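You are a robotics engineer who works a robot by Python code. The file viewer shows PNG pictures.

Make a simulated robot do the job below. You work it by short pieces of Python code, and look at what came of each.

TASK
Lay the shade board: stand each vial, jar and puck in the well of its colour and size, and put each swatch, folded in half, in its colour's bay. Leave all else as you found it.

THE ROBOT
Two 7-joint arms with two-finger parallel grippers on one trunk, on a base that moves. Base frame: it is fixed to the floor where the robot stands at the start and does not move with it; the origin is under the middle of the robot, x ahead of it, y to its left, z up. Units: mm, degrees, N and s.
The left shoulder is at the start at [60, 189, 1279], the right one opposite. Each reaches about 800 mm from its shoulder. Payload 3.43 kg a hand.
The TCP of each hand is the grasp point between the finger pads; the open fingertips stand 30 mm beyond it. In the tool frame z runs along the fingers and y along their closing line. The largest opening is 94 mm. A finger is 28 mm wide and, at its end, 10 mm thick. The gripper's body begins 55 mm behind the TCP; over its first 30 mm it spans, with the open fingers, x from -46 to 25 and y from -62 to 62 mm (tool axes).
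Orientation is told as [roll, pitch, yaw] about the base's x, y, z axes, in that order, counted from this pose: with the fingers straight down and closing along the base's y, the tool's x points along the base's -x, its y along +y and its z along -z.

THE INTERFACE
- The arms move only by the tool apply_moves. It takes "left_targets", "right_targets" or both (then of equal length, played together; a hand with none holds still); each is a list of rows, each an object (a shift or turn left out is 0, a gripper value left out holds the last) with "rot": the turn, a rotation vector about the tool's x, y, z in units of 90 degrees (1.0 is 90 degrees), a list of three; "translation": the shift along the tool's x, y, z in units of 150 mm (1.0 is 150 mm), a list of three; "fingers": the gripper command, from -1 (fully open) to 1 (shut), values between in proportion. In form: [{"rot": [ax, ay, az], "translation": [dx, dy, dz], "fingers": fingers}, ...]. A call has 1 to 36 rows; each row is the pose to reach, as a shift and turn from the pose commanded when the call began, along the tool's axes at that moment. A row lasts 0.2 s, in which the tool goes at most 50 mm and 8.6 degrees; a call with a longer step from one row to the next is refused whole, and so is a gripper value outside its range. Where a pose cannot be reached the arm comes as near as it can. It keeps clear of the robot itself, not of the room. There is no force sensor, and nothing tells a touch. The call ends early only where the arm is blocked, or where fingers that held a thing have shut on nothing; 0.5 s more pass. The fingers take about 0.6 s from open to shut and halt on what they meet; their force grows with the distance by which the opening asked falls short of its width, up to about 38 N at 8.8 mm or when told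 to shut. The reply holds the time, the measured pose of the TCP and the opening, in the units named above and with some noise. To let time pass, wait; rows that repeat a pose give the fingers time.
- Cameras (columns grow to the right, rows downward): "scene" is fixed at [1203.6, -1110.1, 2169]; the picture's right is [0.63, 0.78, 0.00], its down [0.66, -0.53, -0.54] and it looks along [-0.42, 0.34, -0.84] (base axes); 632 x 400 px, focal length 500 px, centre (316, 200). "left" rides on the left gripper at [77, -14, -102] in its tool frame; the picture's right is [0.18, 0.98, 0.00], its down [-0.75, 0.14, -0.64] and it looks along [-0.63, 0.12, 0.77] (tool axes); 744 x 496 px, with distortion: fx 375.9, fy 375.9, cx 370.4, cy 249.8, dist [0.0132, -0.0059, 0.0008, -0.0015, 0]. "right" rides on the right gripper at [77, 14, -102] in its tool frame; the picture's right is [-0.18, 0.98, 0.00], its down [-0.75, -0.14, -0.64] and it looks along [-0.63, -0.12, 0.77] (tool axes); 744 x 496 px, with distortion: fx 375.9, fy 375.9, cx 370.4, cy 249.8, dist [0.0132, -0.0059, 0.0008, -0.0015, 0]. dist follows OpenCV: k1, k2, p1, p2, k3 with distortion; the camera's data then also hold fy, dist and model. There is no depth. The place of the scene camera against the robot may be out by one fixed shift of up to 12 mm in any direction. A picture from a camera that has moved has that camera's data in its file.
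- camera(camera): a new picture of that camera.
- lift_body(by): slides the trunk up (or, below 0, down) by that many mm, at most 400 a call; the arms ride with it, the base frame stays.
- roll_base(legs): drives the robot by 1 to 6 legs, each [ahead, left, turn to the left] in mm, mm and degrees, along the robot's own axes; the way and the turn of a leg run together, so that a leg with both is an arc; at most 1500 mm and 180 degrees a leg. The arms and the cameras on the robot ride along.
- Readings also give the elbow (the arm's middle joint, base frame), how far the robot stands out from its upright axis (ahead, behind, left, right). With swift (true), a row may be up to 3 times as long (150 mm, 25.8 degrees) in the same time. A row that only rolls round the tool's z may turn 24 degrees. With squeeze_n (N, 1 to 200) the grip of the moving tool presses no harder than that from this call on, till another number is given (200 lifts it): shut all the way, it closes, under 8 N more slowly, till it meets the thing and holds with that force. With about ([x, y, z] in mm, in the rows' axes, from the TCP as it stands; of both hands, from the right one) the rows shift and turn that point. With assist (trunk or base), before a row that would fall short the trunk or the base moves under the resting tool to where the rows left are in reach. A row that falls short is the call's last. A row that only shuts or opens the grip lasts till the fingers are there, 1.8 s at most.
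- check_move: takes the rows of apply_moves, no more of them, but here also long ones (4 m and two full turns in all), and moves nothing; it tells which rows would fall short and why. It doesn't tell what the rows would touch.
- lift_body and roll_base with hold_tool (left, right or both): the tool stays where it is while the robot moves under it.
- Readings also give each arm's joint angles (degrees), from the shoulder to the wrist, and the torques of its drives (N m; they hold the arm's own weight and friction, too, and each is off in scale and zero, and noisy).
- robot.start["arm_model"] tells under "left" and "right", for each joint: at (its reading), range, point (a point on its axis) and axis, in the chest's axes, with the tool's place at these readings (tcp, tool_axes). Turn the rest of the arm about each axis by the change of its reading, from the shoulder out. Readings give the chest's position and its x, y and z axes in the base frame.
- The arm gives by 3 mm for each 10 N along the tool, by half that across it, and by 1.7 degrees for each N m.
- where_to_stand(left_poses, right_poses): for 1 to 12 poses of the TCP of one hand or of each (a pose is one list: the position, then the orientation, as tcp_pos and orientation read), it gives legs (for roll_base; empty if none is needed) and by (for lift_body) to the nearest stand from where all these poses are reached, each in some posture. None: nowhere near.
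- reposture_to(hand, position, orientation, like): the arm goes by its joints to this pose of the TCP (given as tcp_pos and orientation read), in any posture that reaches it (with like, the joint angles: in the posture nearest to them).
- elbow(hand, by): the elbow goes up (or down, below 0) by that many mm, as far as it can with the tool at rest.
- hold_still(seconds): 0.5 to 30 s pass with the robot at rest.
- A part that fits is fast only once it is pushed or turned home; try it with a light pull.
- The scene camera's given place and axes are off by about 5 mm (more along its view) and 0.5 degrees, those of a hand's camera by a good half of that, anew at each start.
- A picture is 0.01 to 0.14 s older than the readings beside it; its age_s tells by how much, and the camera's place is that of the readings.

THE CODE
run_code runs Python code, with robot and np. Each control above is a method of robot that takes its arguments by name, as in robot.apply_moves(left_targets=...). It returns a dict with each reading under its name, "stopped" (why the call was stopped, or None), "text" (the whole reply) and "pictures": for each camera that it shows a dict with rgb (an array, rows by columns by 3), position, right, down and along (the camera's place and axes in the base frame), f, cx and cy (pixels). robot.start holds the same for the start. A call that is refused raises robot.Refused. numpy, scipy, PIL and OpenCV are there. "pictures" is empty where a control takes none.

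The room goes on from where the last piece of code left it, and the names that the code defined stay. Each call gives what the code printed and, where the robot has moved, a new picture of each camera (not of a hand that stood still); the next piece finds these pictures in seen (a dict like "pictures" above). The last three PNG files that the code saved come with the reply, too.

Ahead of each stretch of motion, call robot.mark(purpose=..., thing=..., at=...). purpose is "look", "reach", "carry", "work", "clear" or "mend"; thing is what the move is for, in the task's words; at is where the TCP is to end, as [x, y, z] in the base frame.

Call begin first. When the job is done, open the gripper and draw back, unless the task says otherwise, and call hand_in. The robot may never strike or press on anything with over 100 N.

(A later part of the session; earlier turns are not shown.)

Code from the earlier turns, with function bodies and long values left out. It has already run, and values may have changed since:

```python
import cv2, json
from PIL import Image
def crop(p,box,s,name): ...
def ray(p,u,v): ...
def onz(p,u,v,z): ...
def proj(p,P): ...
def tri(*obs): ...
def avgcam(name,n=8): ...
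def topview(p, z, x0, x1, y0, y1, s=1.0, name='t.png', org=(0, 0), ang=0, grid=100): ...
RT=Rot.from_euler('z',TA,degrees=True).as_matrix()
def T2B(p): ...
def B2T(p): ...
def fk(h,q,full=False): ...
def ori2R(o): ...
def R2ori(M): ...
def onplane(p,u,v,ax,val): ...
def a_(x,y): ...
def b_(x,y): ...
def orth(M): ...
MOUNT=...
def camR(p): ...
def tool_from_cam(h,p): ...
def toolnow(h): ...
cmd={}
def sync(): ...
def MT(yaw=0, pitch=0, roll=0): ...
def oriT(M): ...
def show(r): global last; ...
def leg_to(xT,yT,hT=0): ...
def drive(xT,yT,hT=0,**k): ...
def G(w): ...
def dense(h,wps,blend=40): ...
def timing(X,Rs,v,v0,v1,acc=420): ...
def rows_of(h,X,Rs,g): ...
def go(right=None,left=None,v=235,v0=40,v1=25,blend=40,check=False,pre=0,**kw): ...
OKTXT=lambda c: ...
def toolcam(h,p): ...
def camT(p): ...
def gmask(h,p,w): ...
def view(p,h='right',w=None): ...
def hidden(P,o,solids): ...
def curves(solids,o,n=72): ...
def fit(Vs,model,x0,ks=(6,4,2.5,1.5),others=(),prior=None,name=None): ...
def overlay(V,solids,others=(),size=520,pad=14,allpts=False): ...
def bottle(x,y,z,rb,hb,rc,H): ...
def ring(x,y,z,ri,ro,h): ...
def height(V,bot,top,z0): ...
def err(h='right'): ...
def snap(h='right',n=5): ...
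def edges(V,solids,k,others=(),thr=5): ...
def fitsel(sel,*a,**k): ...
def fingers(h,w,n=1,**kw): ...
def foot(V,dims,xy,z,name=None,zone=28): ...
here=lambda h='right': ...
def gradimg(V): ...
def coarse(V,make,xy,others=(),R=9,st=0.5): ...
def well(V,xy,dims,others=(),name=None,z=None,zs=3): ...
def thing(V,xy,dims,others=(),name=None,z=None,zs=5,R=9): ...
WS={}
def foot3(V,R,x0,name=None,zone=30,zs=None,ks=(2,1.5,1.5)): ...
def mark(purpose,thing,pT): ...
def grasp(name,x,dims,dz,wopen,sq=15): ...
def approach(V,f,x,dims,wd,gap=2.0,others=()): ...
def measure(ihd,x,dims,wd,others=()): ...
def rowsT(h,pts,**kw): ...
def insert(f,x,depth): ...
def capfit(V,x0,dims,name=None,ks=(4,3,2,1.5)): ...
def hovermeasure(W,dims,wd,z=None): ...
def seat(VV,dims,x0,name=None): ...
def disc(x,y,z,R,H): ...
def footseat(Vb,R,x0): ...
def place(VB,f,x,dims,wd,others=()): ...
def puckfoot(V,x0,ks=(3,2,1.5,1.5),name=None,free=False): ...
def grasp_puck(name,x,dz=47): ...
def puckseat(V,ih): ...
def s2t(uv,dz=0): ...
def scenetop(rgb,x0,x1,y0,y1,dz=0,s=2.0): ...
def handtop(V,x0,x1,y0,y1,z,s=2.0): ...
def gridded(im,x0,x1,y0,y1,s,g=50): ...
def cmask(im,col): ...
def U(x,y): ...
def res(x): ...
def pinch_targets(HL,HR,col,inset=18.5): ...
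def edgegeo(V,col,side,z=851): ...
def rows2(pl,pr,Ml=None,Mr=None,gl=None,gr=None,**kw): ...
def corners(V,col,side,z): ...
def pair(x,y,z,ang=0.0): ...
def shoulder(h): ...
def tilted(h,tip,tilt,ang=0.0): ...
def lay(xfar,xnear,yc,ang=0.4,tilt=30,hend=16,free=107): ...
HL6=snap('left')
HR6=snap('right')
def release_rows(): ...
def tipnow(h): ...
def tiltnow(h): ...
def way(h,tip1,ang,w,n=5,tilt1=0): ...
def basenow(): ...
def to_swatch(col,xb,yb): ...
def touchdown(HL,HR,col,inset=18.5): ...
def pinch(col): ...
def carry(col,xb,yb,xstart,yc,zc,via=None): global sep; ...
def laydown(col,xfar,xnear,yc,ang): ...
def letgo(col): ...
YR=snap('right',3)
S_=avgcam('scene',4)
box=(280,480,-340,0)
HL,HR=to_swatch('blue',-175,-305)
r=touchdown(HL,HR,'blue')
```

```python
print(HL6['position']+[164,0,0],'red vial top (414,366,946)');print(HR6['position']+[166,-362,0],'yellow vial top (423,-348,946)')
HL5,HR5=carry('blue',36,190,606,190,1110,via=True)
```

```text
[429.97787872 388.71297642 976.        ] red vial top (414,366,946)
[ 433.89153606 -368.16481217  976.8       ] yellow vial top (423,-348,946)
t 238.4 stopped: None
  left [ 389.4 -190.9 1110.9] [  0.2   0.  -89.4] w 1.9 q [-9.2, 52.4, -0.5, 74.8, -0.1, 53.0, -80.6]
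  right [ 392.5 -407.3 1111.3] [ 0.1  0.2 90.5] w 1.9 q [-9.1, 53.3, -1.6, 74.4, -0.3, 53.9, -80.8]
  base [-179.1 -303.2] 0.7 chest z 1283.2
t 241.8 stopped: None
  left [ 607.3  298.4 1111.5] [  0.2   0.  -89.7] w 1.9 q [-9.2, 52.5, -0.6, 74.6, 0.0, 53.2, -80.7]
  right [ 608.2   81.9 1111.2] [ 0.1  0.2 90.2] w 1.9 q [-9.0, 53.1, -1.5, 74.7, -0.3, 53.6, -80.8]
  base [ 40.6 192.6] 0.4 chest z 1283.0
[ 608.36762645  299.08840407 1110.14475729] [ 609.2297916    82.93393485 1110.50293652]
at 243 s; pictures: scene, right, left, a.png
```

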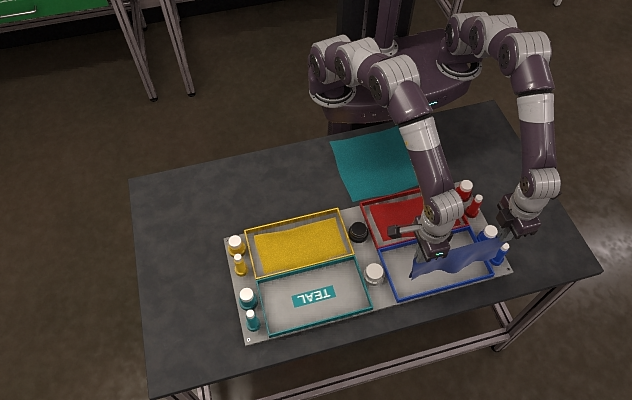

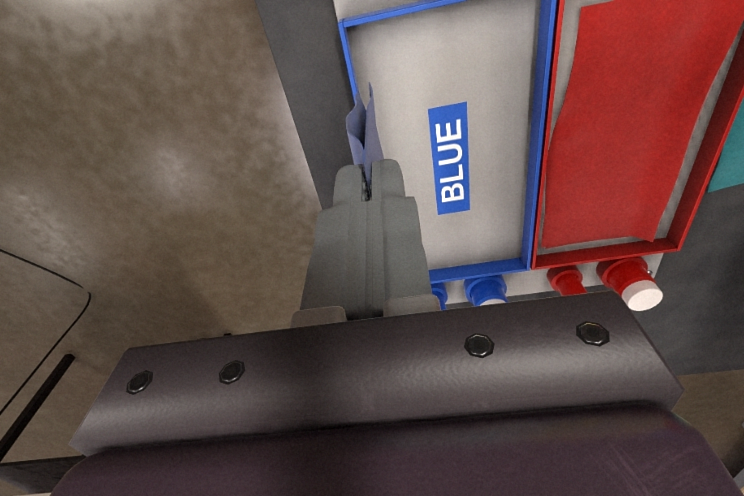

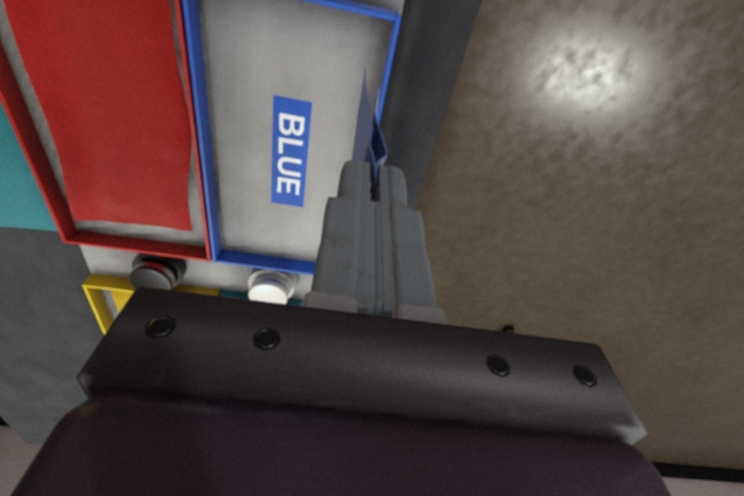

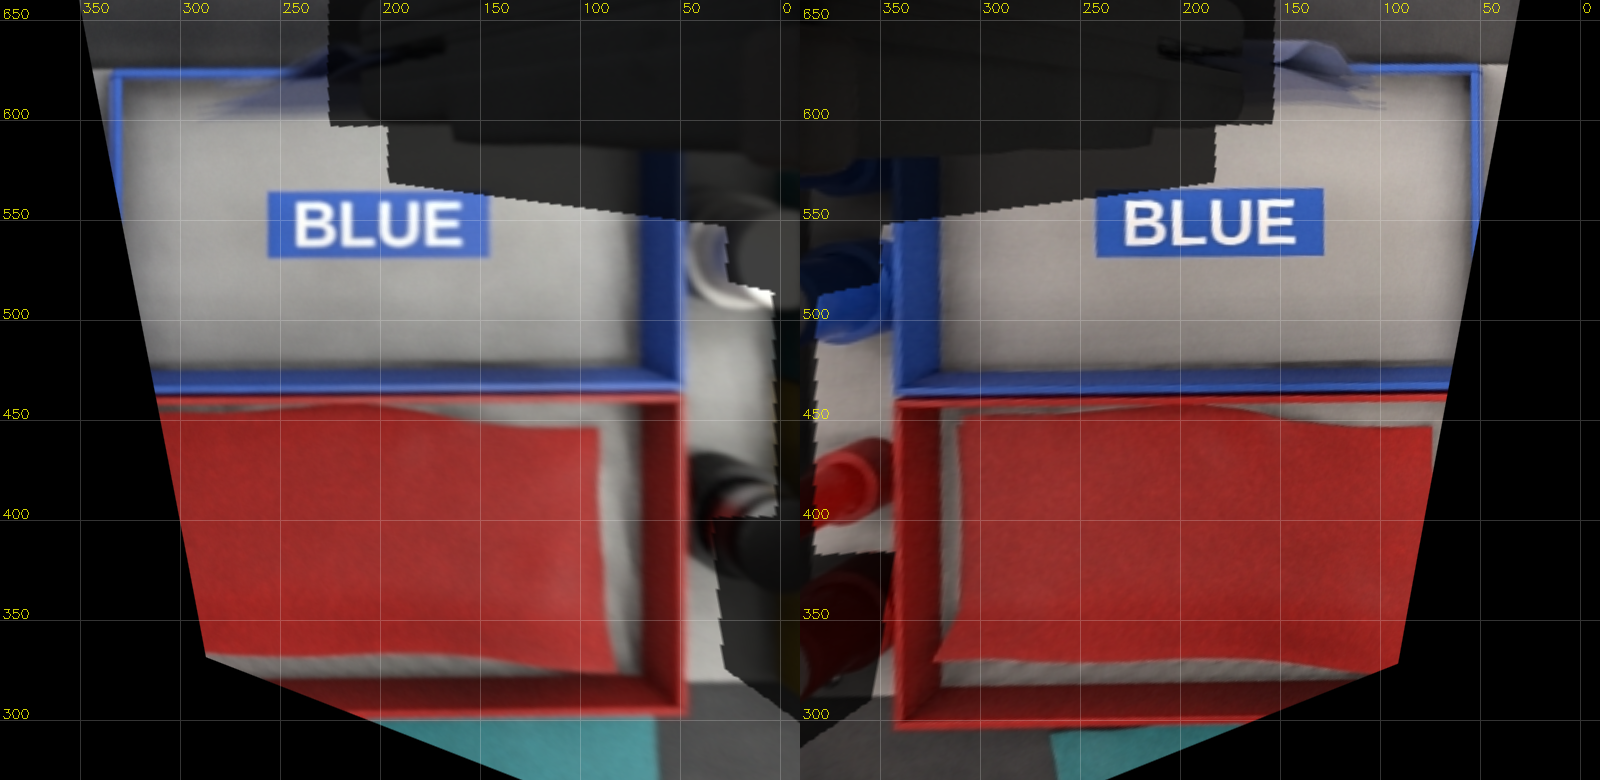

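```python
def laydown(col,xfar,xnear,yc,ang,tilt):
    wl,wr=lay(xfar,xnear,yc,ang,tilt=tilt,hend=17);mark('work',col+' swatch',wr[-1][0])
    for h,w in(('left',wl),('right',wr)): print(h,'camera at the end',(w[-1][0]+RT.T@w[-1][1]@MOUNT[h][0]).round())
    r=go(left=wl,right=wr,v=100,v0=30,v1=25,blend=8)
    S_=avgcam('scene',3);box=(xnear-25,xfar+25,yc-170,yc+170);Image.fromarray(gridded(scenetop(S_['rgb'],*box,dz=11,s=3),*box,3,25)).save('a.png');print(err('left'),err('right'))
laydown('blue',618,463,190.5,0.5,24)
```

```text
left camera at the end [435. 387. 986.]
right camera at the end [438.  -6. 987.]
t 247.2 stopped: None
  left [486.4 301.8 905.8] [ 23.8  -4.6 -91.5] w 1.9 q [-11.6, 52.9, 29.6, 100.8, -0.2, -27.5, -78.9]
  right [488.4  79.  905.2] [-23.7  -4.   92.4] w 1.9 q [-11.1, 53.1, 29.3, 100.7, -0.1, -27.3, -80.2]
  base [ 40.7 192.5] 0.4 chest z 1283.3
[-0.17845586 -0.40161852  0.1983346 ] [-0.46763439 -1.00339692 -0.12631437]
at 247 s; pictures: scene, right, left, a.png
```

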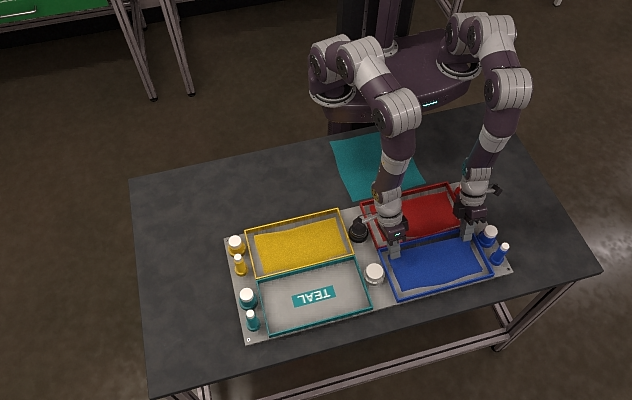

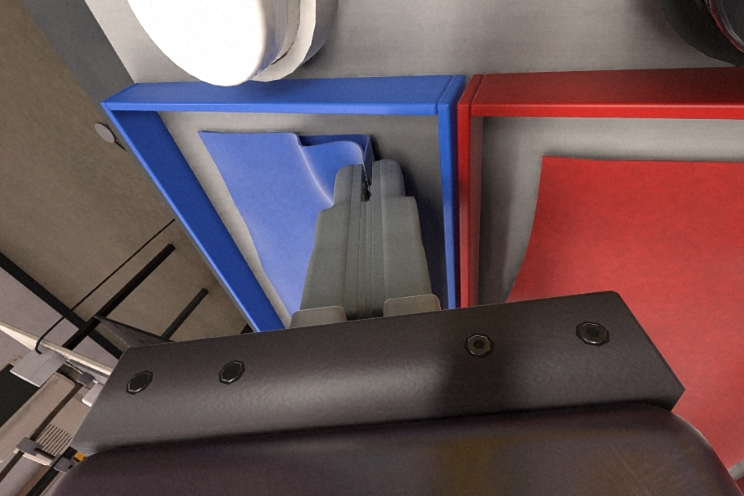

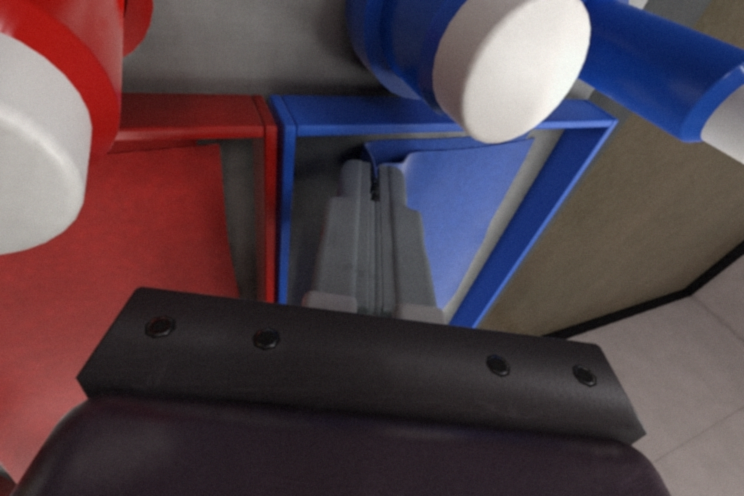

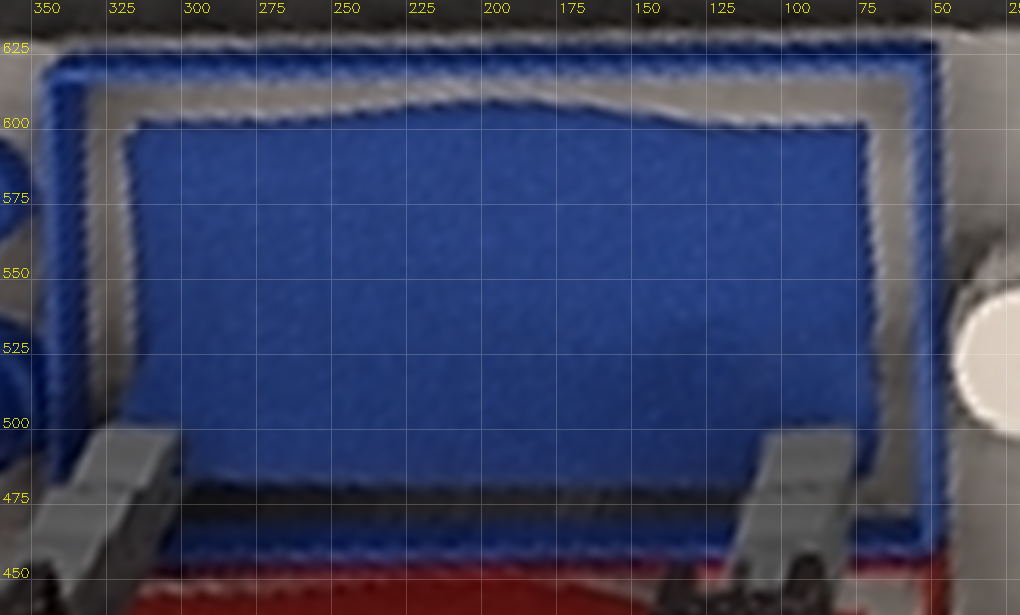

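```python
def release_rows():
    out={}
    for h in('left','right'):
        p=here(h);z=(RT.T@cmd[h][1])[:,2];q=p+np.array([-3,0,5])
        out[h]=[q,q+[-1,0,1.5],q-8*z+[-2,0,2],q-25*z+[-2,0,4],q-55*z+[0,0,8],q-80*z+[0,0,14]]
    return out
letgo('blue')
BL=snap('left',3);BR=snap('right',3);S_=avgcam('scene',4);box=(440,645,20,360)
Image.fromarray(gridded(scenetop(S_['rgb'],*box,dz=11,s=3),*box,3,25)).save('b.png')
```

```text
t 248.8 stopped: None
  left [451.4 308.8 997.5] [ 23.8  -4.6 -91.5] w 39.9 q [-11.5, 33.4, 30.0, 117.8, -0.4, -25.5, -78.8]
  right [452.3  72.8 998. ] [-24.   -4.   92.4] w 39.9 q [-11.2, 33.4, 29.9, 118.1, 0.1, -25.7, -80.3]
  base [ 40.7 192.5] 0.4 chest z 1283.0
  err [-0.3  0.  -0.1] [-1.4 -1.   0.1] [-1.09, -12.56, -7.92, -2.22, 0.1, -0.54, -0.1] [0.91, -11.66, -6.99, -1.29, -0.01, -0.43, 0.03]
at 249 s; pictures: scene, right, left, b.png
```

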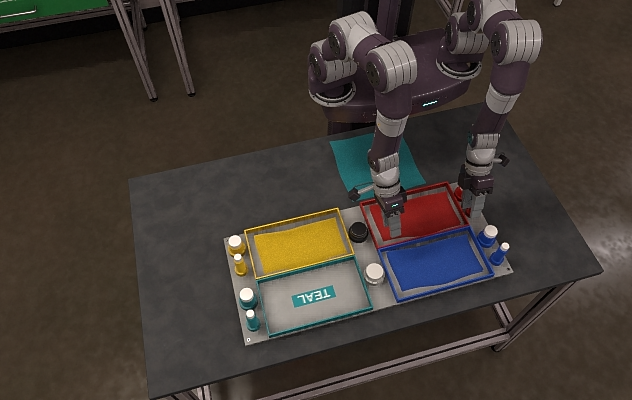

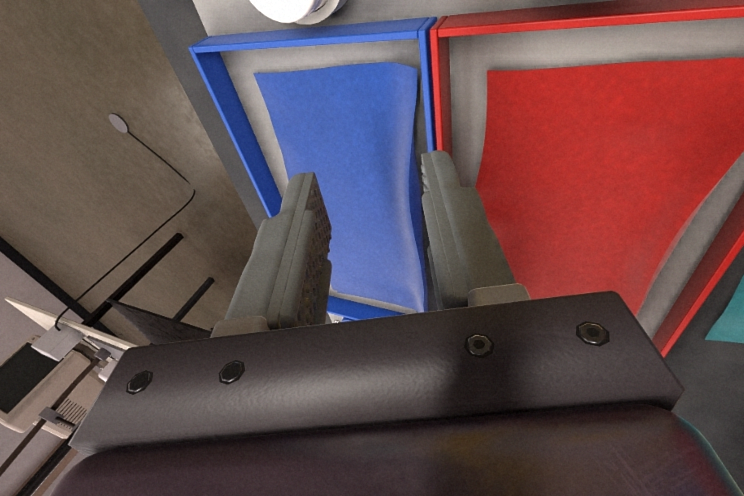

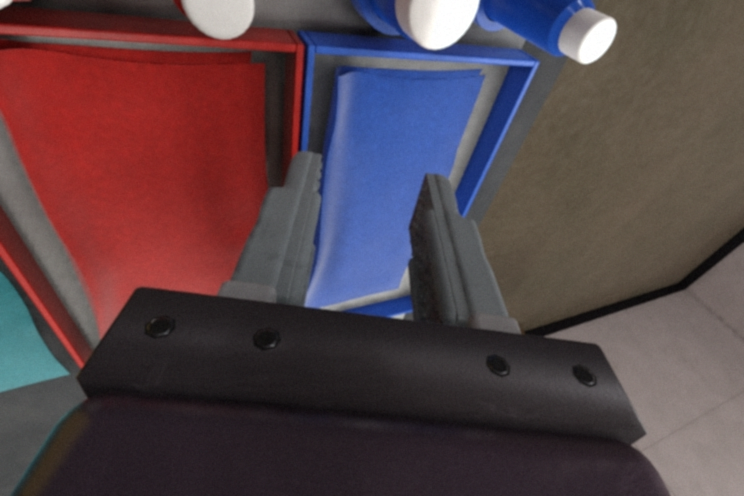

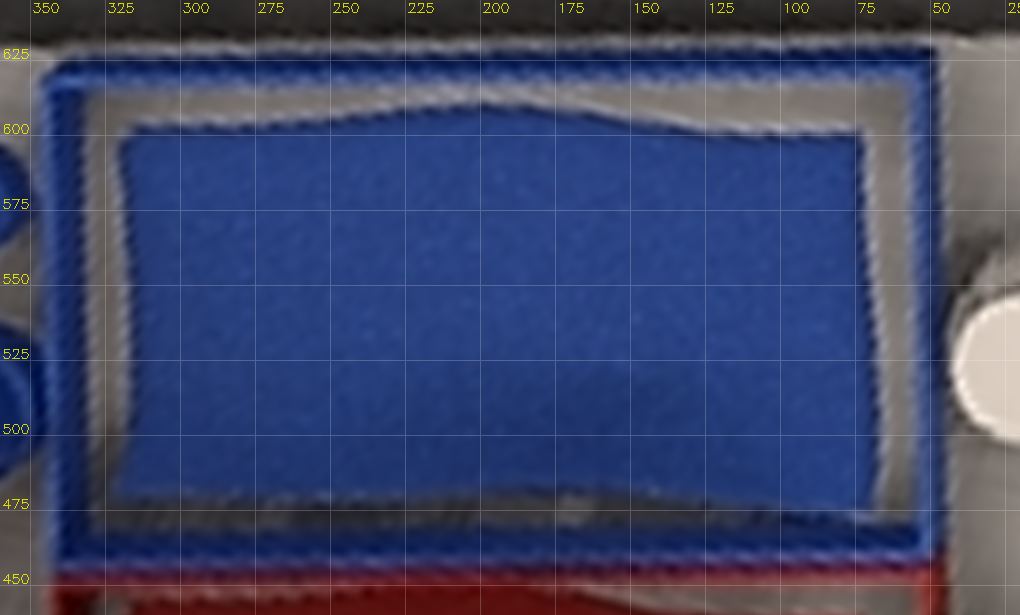

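```python
HL,HR=to_swatch('teal',-172,146)
print(edgegeo(HL,'teal',1,847.7),edgegeo(HR,'teal',-1,850))
```

```text
t 250.4 stopped: None
  left [358.6 300.  989.9] [  0.1   0.1 -88.9] w 58.1 q [-17.5, 33.2, 26.3, 122.1, 4.3, -1.7, -75.9]
  right [362.4  87.9 990.2] [-0.2  0.  91.3] w 58.5 q [-18.1, 33.2, 26.3, 121.3, 3.4, -1.1, -76.3]
  base [ 40.7 192.5] 0.4 chest z 1283.2
t 252.7 stopped: None
  left [147.4 254.  990.3] [  0.1   0.1 -88.8] w 58.1 q [-17.5, 33.2, 26.2, 121.9, 4.3, -1.5, -75.9]
  right [151.6  41.9 990.1] [-0.2 -0.1 91.4] w 58.5 q [-18.0, 33.1, 26.5, 120.9, 3.0, -0.9, -76.0]
  base [-171.7  143.7] 0.4 chest z 1283.1
(array([ 15.3, 271.4]), array([266.7, 272.7]), array([141. , 271.4])) (array([24.3, 27.3]), array([274.7,  29.7]), array([149.5,  21.7]))
at 253 s; pictures: scene, right, left, a.png
```

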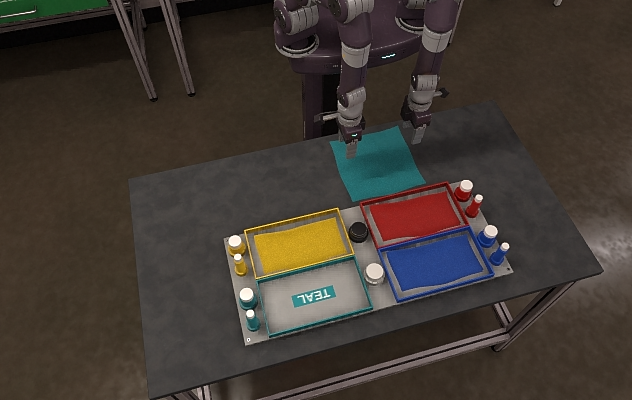

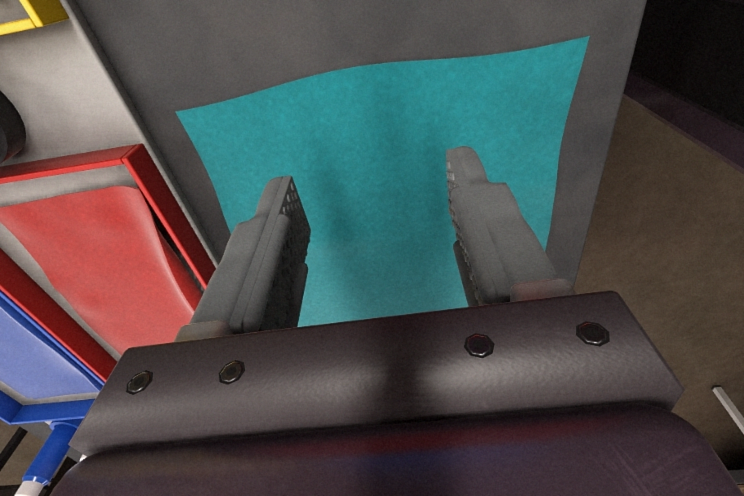

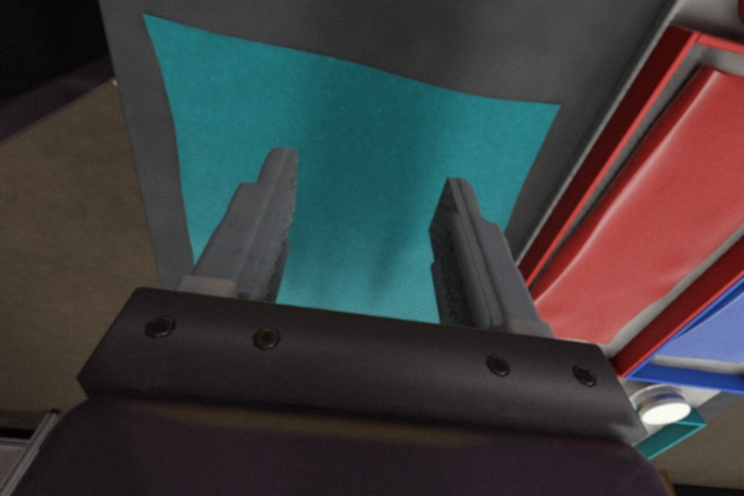

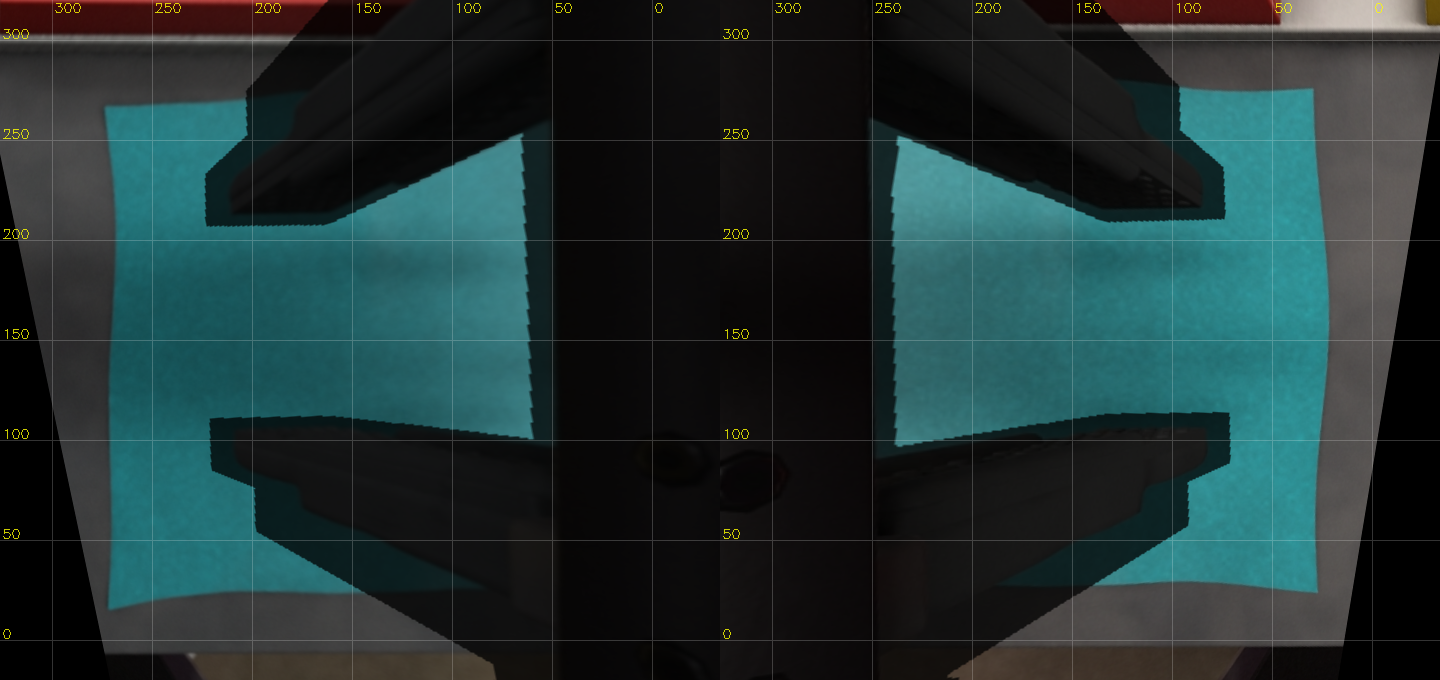

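```python
r=touchdown(HL,HR,'teal')
assert not r['stopped'] and min(err('left')[2],err('right')[2])>1.8
pinch('teal')
```

```text
(array([ 15.3, 271.4]), array([266.7, 272.7]), array([141. , 271.4])) (array([24.3, 27.3]), array([274.7,  29.7]), array([149.5,  21.7]))
t 254.4 stopped: None
  left [141.9 256.2 881.8] [ -0.1   0.1 -88.4] w 57.8 q [-17.3, 52.4, 32.8, 106.6, 0.4, -11.7, -71.7]
  right [149.7  41.  881.2] [-0.2  0.2 91.9] w 58.1 q [-18.0, 55.1, 28.1, 108.3, 1.2, -11.6, -74.7]
  base [-171.6  143.7] 0.4 chest z 1283.1
  err [-0.2  0.5  3.8] [-0.3  0.2  3. ] [-1.05, -9.47, -4.3, -0.93, 0.06, -0.15, -0.16] [-0.32, -10.71, -4.22, 0.2, 0.05, 0.03, -0.03]
t 259.7 stopped: None
  left [142.2 255.9 881.7] [ -0.    0.1 -87.9] w 3.8 q [-17.4, 52.3, 32.8, 106.6, 0.6, -11.7, -71.4]
  right [149.2  40.9 881.3] [-0.1  0.2 91.9] w 2.3 q [-18.0, 55.0, 28.1, 108.2, 0.9, -11.4, -74.5]
  base [-171.6  143.7] 0.4 chest z 1282.9
[ 35.  272.1] [249.  269.5] [142.3 255.5 881.3] near 107.3 far 106.7
[41.7 27.3] [254.3  26.3] [148.8  40.3 880.5] near 107.1 far 105.5
at 260 s; pictures: scene, right, left
```

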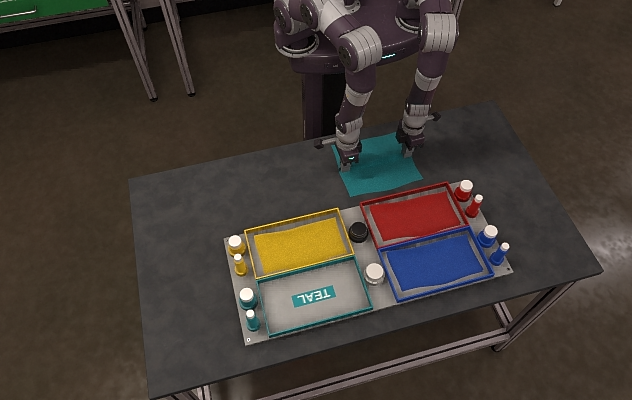

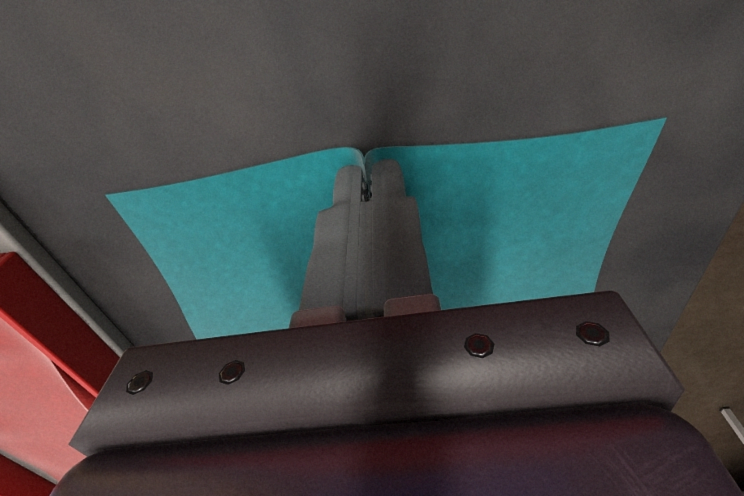

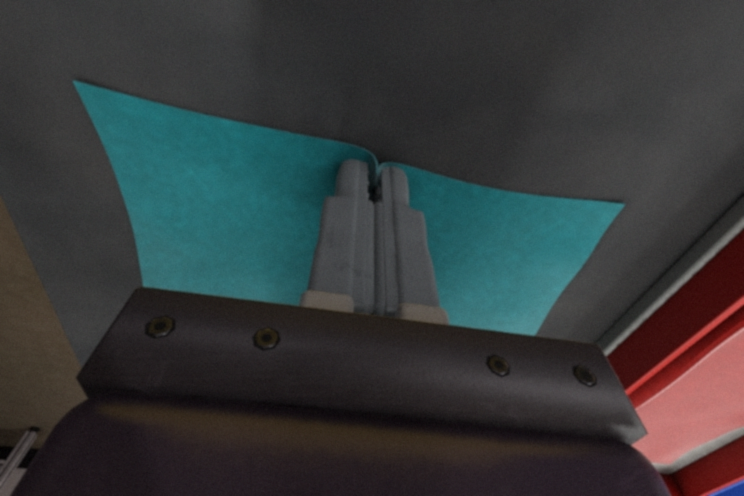

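```python
HL5,HR5=carry('teal',37,-170,609,-170,1068)
```

```text
t 262.9 stopped: None
  left [ 399.   252.4 1069.3] [  0.3  -0.2 -89.3] w 1.9 q [-9.3, 55.7, 3.0, 71.7, 0.1, 49.1, -80.3]
  right [ 401.    37.7 1069.7] [-0.1  0.  90.7] w 2.3 q [-8.8, 56.8, 0.7, 73.0, 0.0, 49.2, -81.6]
  base [-171.6  143.7] 0.4 chest z 1282.7
t 265.5 stopped: None
  left [ 605.7  -55.3 1070.2] [  0.1   0.  -89.1] w 1.9 q [-9.5, 55.7, 3.0, 71.6, -0.1, 49.5, -80.0]
  right [ 609.  -269.3 1070.3] [-0.3  0.1 90.9] w 2.3 q [-8.9, 56.8, 0.7, 73.0, 0.0, 49.0, -81.5]
  base [  37.4 -166. ] 0.8 chest z 1282.6
[ 607.0035636   -57.50454321 1068.88195395] [ 609.86712171 -271.6725022  1068.87906994]
at 267 s; pictures: scene, right, left, a.png
```

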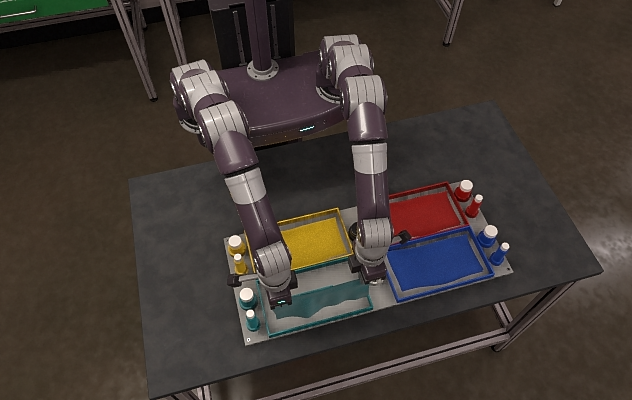

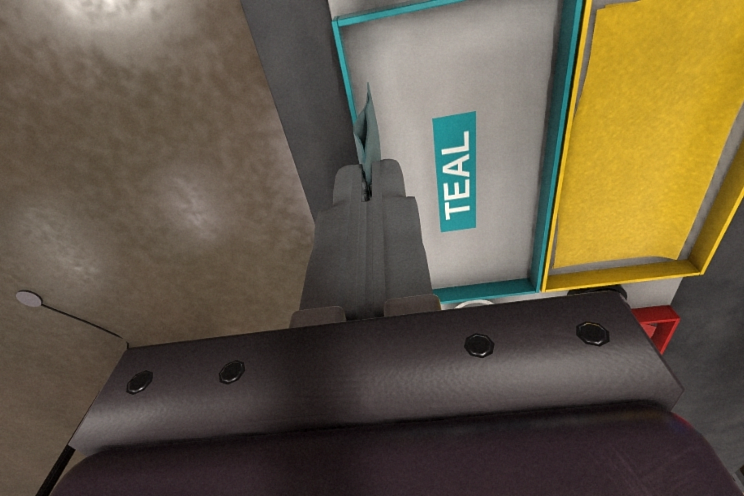

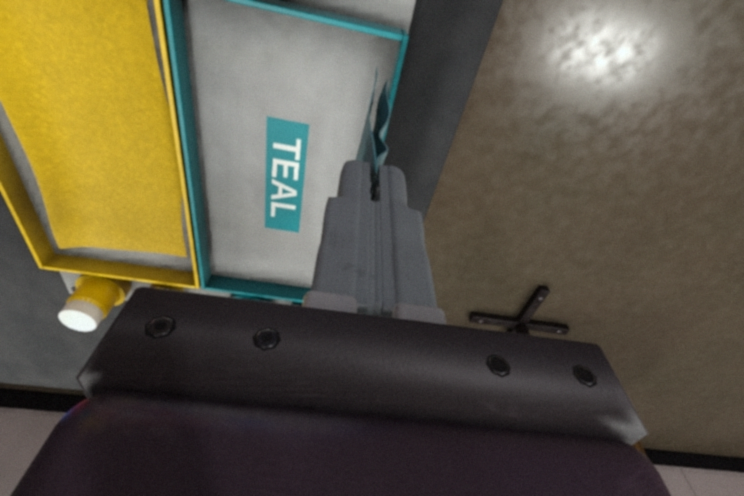

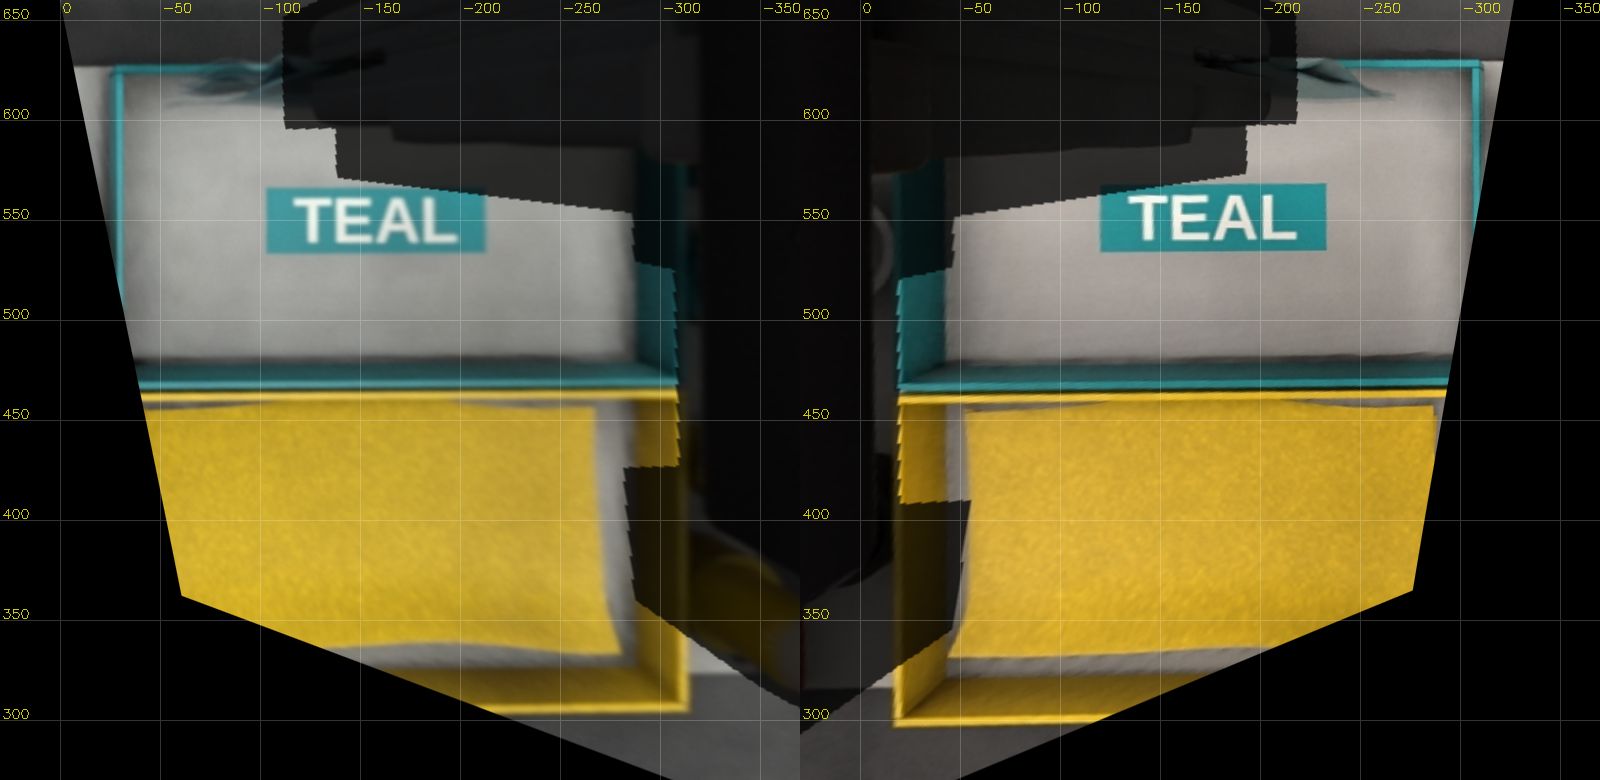

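```python
sync()
laydown('teal',622,467.5,-170.5,0.6,24)
```

```text
left camera at the end [440.  25. 985.]
right camera at the end [ 442. -364.  987.]
t 270.5 stopped: None
  left [491.3 -60.  905.1] [ 23.7  -4.6 -91.6] w 1.9 q [-12.4, 52.2, 31.1, 97.5, -0.1, -25.0, -78.7]
  right [ 493.5 -280.9  905.2] [-24.   -3.2  92.3] w 2.3 q [-10.5, 52.3, 30.8, 98.3, 1.6, -25.8, -82.2]
  base [  37.4 -166. ] 0.8 chest z 1282.7
[ 0.23799072 -0.35056221 -0.36400273] [ 0.09720844 -1.0115939  -0.22019886]
at 271 s; pictures: scene, right, left, a.png
```

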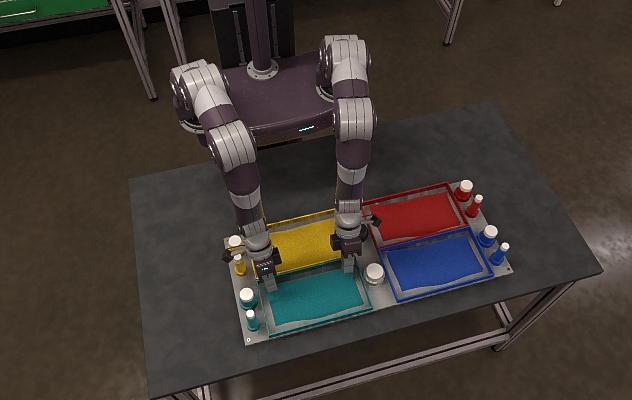

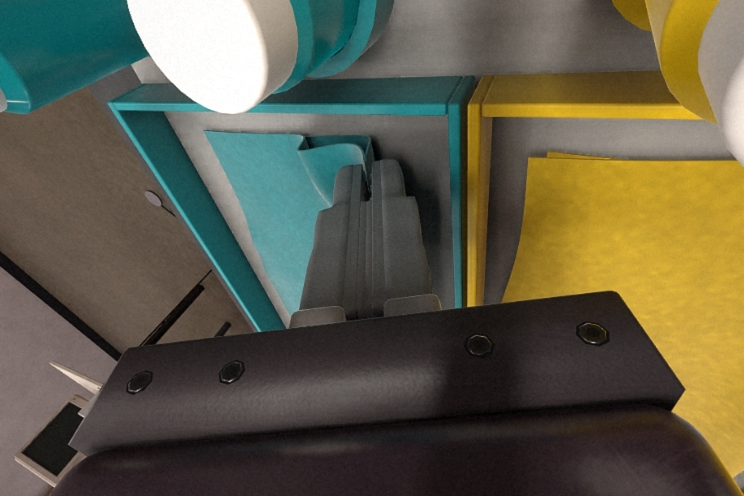

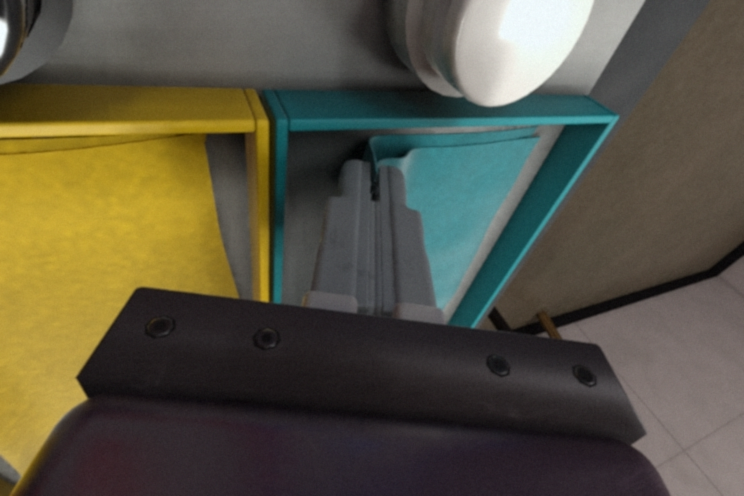

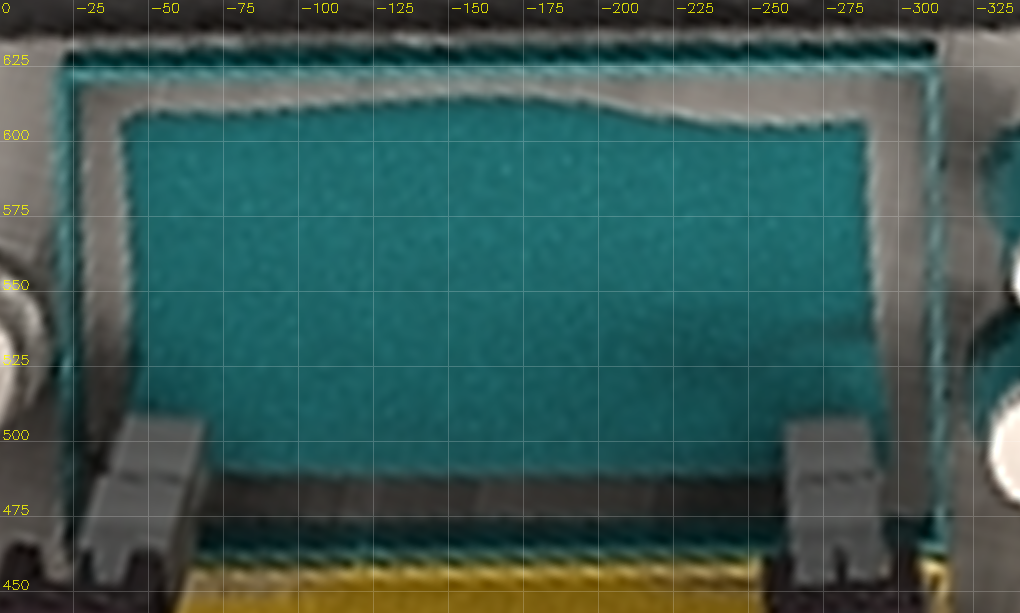

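```python
o=release_rows()
for h in o:
    z=(RT.T@cmd[h][1])[:,2];q=o[h][-1];o[h]+=[q-30*z+[0,0,8],q-55*z+[0,0,16],q-68*z+[0,0,22]]
mark('clear','teal swatch',o['right'][-1]);w=[8,18,20,22,30,40,65,94,94]
r=rows2(o['left'],o['right'],gl=w,gr=w)
S_=avgcam('scene',8);crop(S_,(200,160,530,360),4.5,'a.png');box=(280,650,-400,420)
Image.fromarray(gridded(scenetop(S_['rgb'],*box,dz=11,s=1.9),*box,1.9,50)).save('b.png')
```

```text
t 272.8 stopped: None
  left [ 428.7  -46.7 1081.2] [ 23.9  -4.6 -91.6] w 93.9 q [-12.3, 15.1, 27.7, 127.5, -0.1, -14.7, -78.7]
  right [ 430.5 -291.1 1081.6] [-24.2  -3.4  92.3] w 93.9 q [-10.8, 15.3, 27.0, 128.5, 2.4, -15.2, -82.8]
  base [  37.4 -166. ] 0.8 chest z 1282.6
  err [-0.4 -0.  -0.4] [-0.6 -0.8 -0.1] [-0.95, -10.13, -7.91, -3.43, 0.07, -0.54, -0.14] [0.16, -9.01, -7.02, -2.39, 0.11, -0.4, -0.05]
at 273 s; pictures: scene, right, left, a.png, b.png
```

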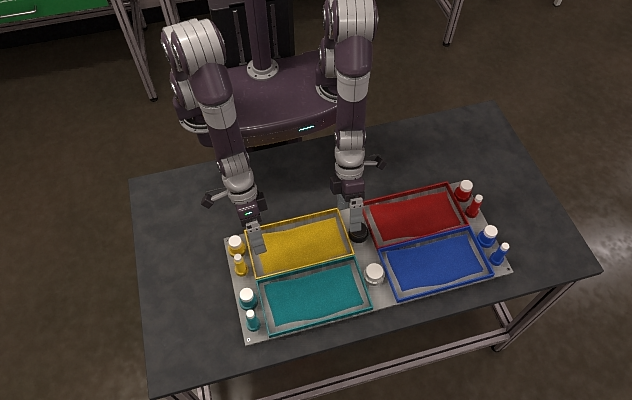

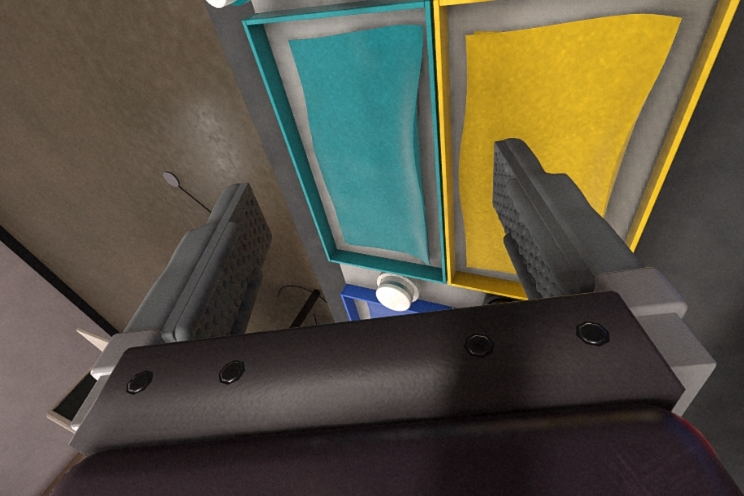

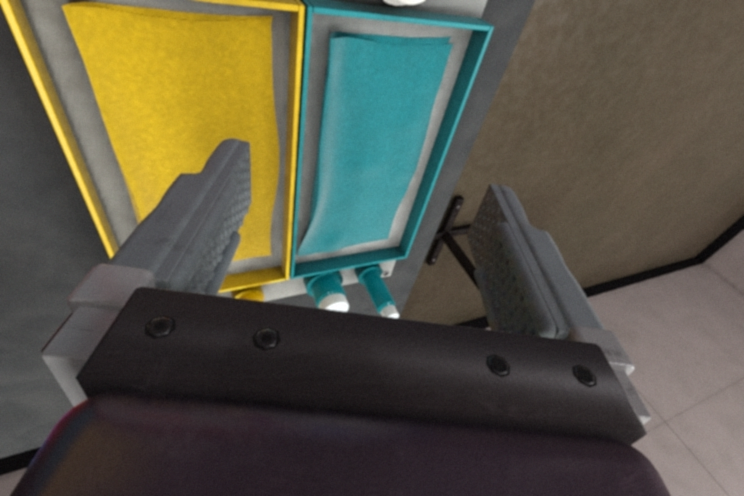

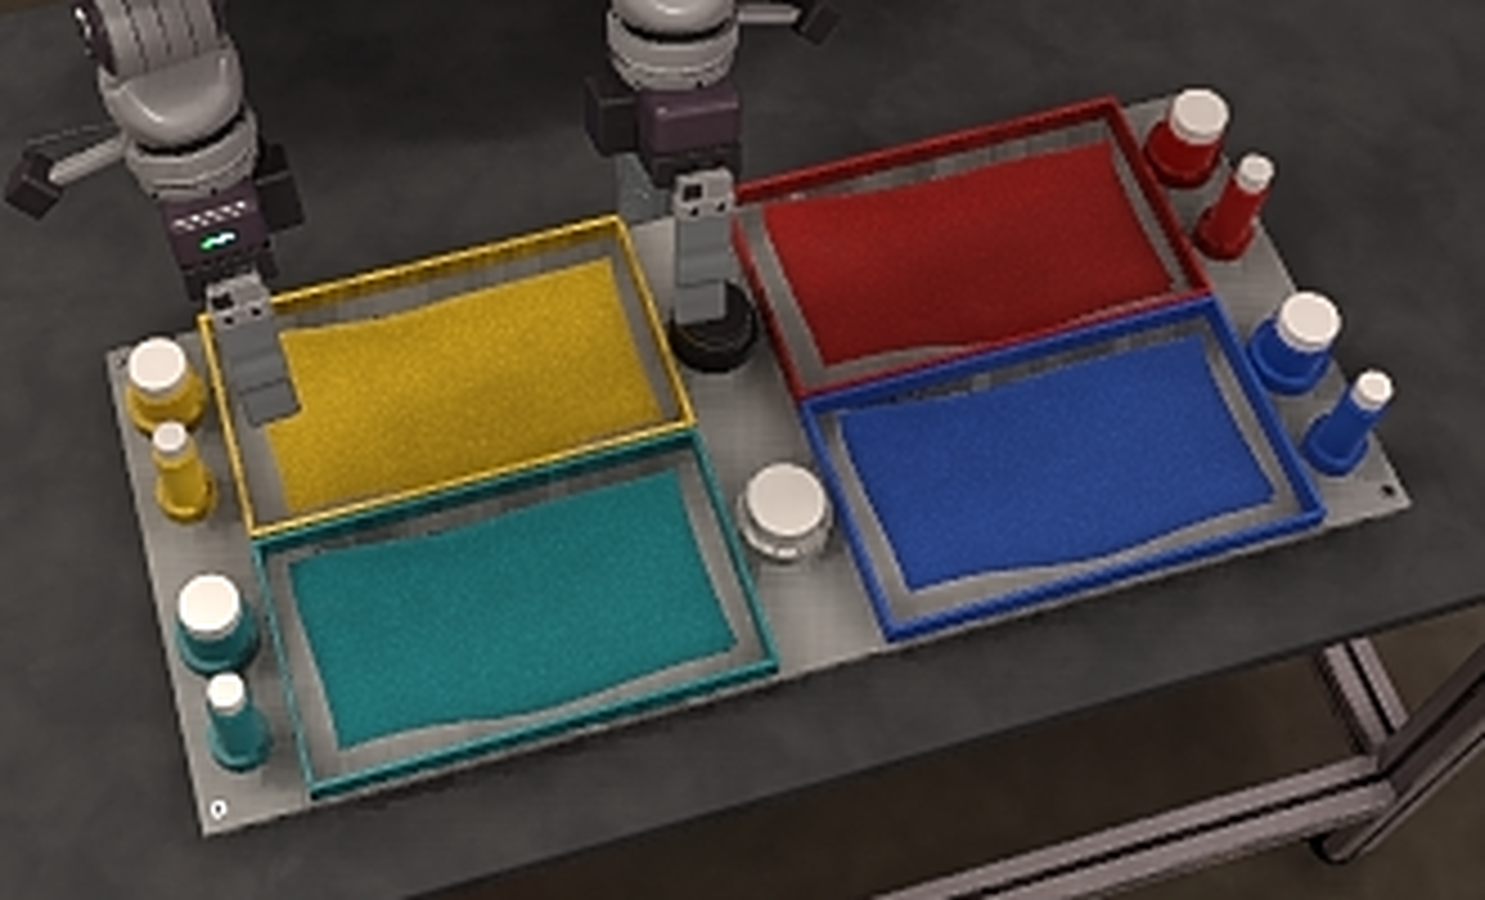

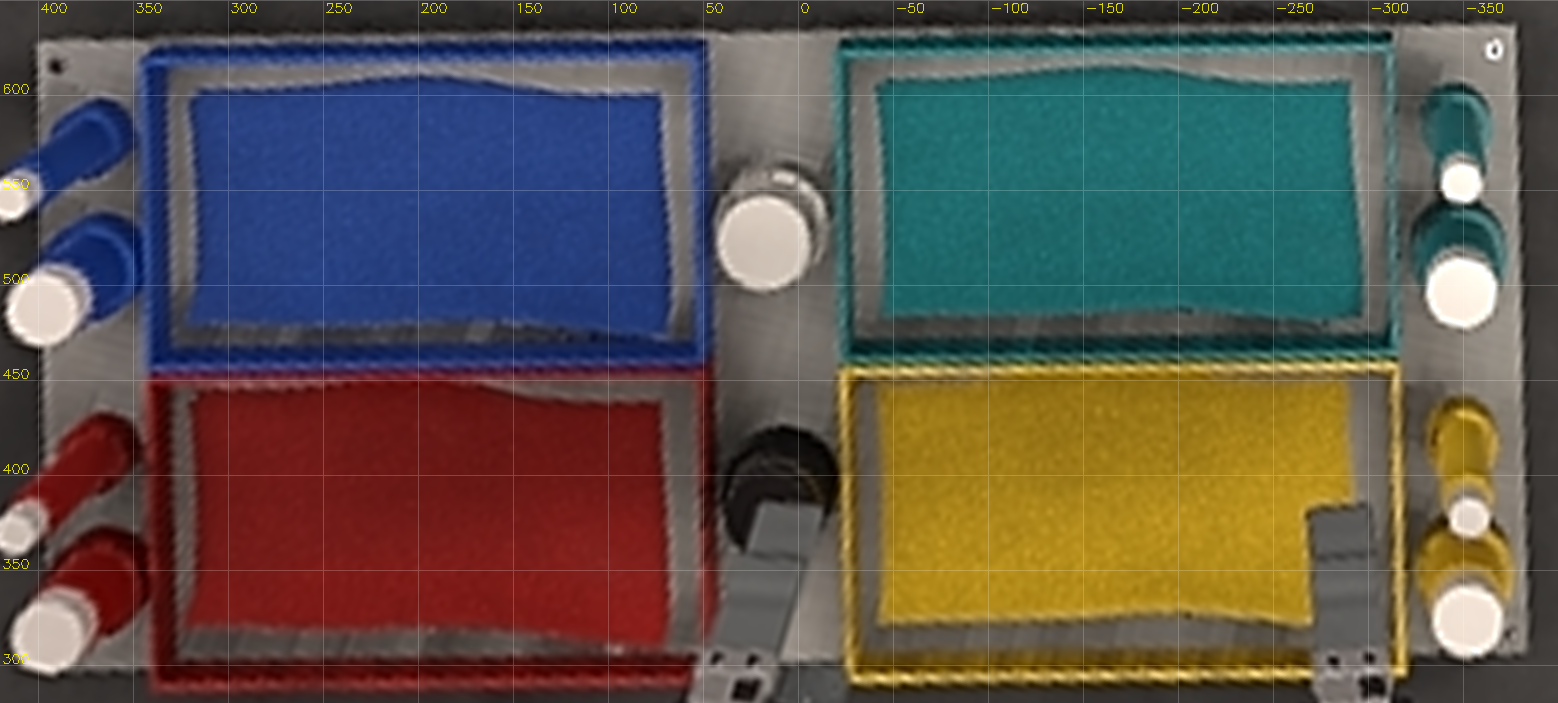

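```python
VF=view(S_,None)
for k,xy in WS.items():
    kind=k.split()[1];H,R={'vial':(86.8,10),'jar':(57.3,18),'puck':(33,23.5)}[kind]
    if k=='black puck': continue
    u=proj(VF,[*xy,866.2+H]);u0,v0=int(u[0])-12,int(u[1])-12;pt=S_['rgb'][v0:v0+25,u0:u0+25].astype(float)
    m=(pt.min(2)>0.86*pt[11:14,11:14].min(2).mean()).astype(np.uint8);n,lab=cv2.connectedComponents(m);rr,cc=np.nonzero(lab==lab[12,12]);c=(u0+cc.mean(),v0+rr.mean())
    zs=np.arange(880,980,.5);d=[np.linalg.norm(onz(VF,*c,z)[:2]-xy) for z in zs]
    print(k,'top over board',zs[np.argmin(d)]-866.2,'own height',H,'off axis',round(min(d),1))
```

```text
yellow jar top over board 58.799999999999955 own height 57.3 off axis 0.4
yellow vial top over board 86.79999999999995 own height 86.8 off axis 0.9
teal jar top over board 57.299999999999955 own height 57.3 off axis 0.2
teal vial top over board 87.79999999999995 own height 86.8 off axis 0.6
red jar top over board 59.299999999999955 own height 57.3 off axis 0.3
red vial top over board 86.79999999999995 own height 86.8 off axis 0.4
blue jar top over board 58.299999999999955 own height 57.3 off axis 0.4
blue vial top over board 89.29999999999995 own height 86.8 off axis 0.2
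white puck top over board 29.799999999999955 own height 33 off axis 0.5
at 273 s; pictures: none, as the robot has not moved
```

Request:
hand_in()

```text
Handed in.
```

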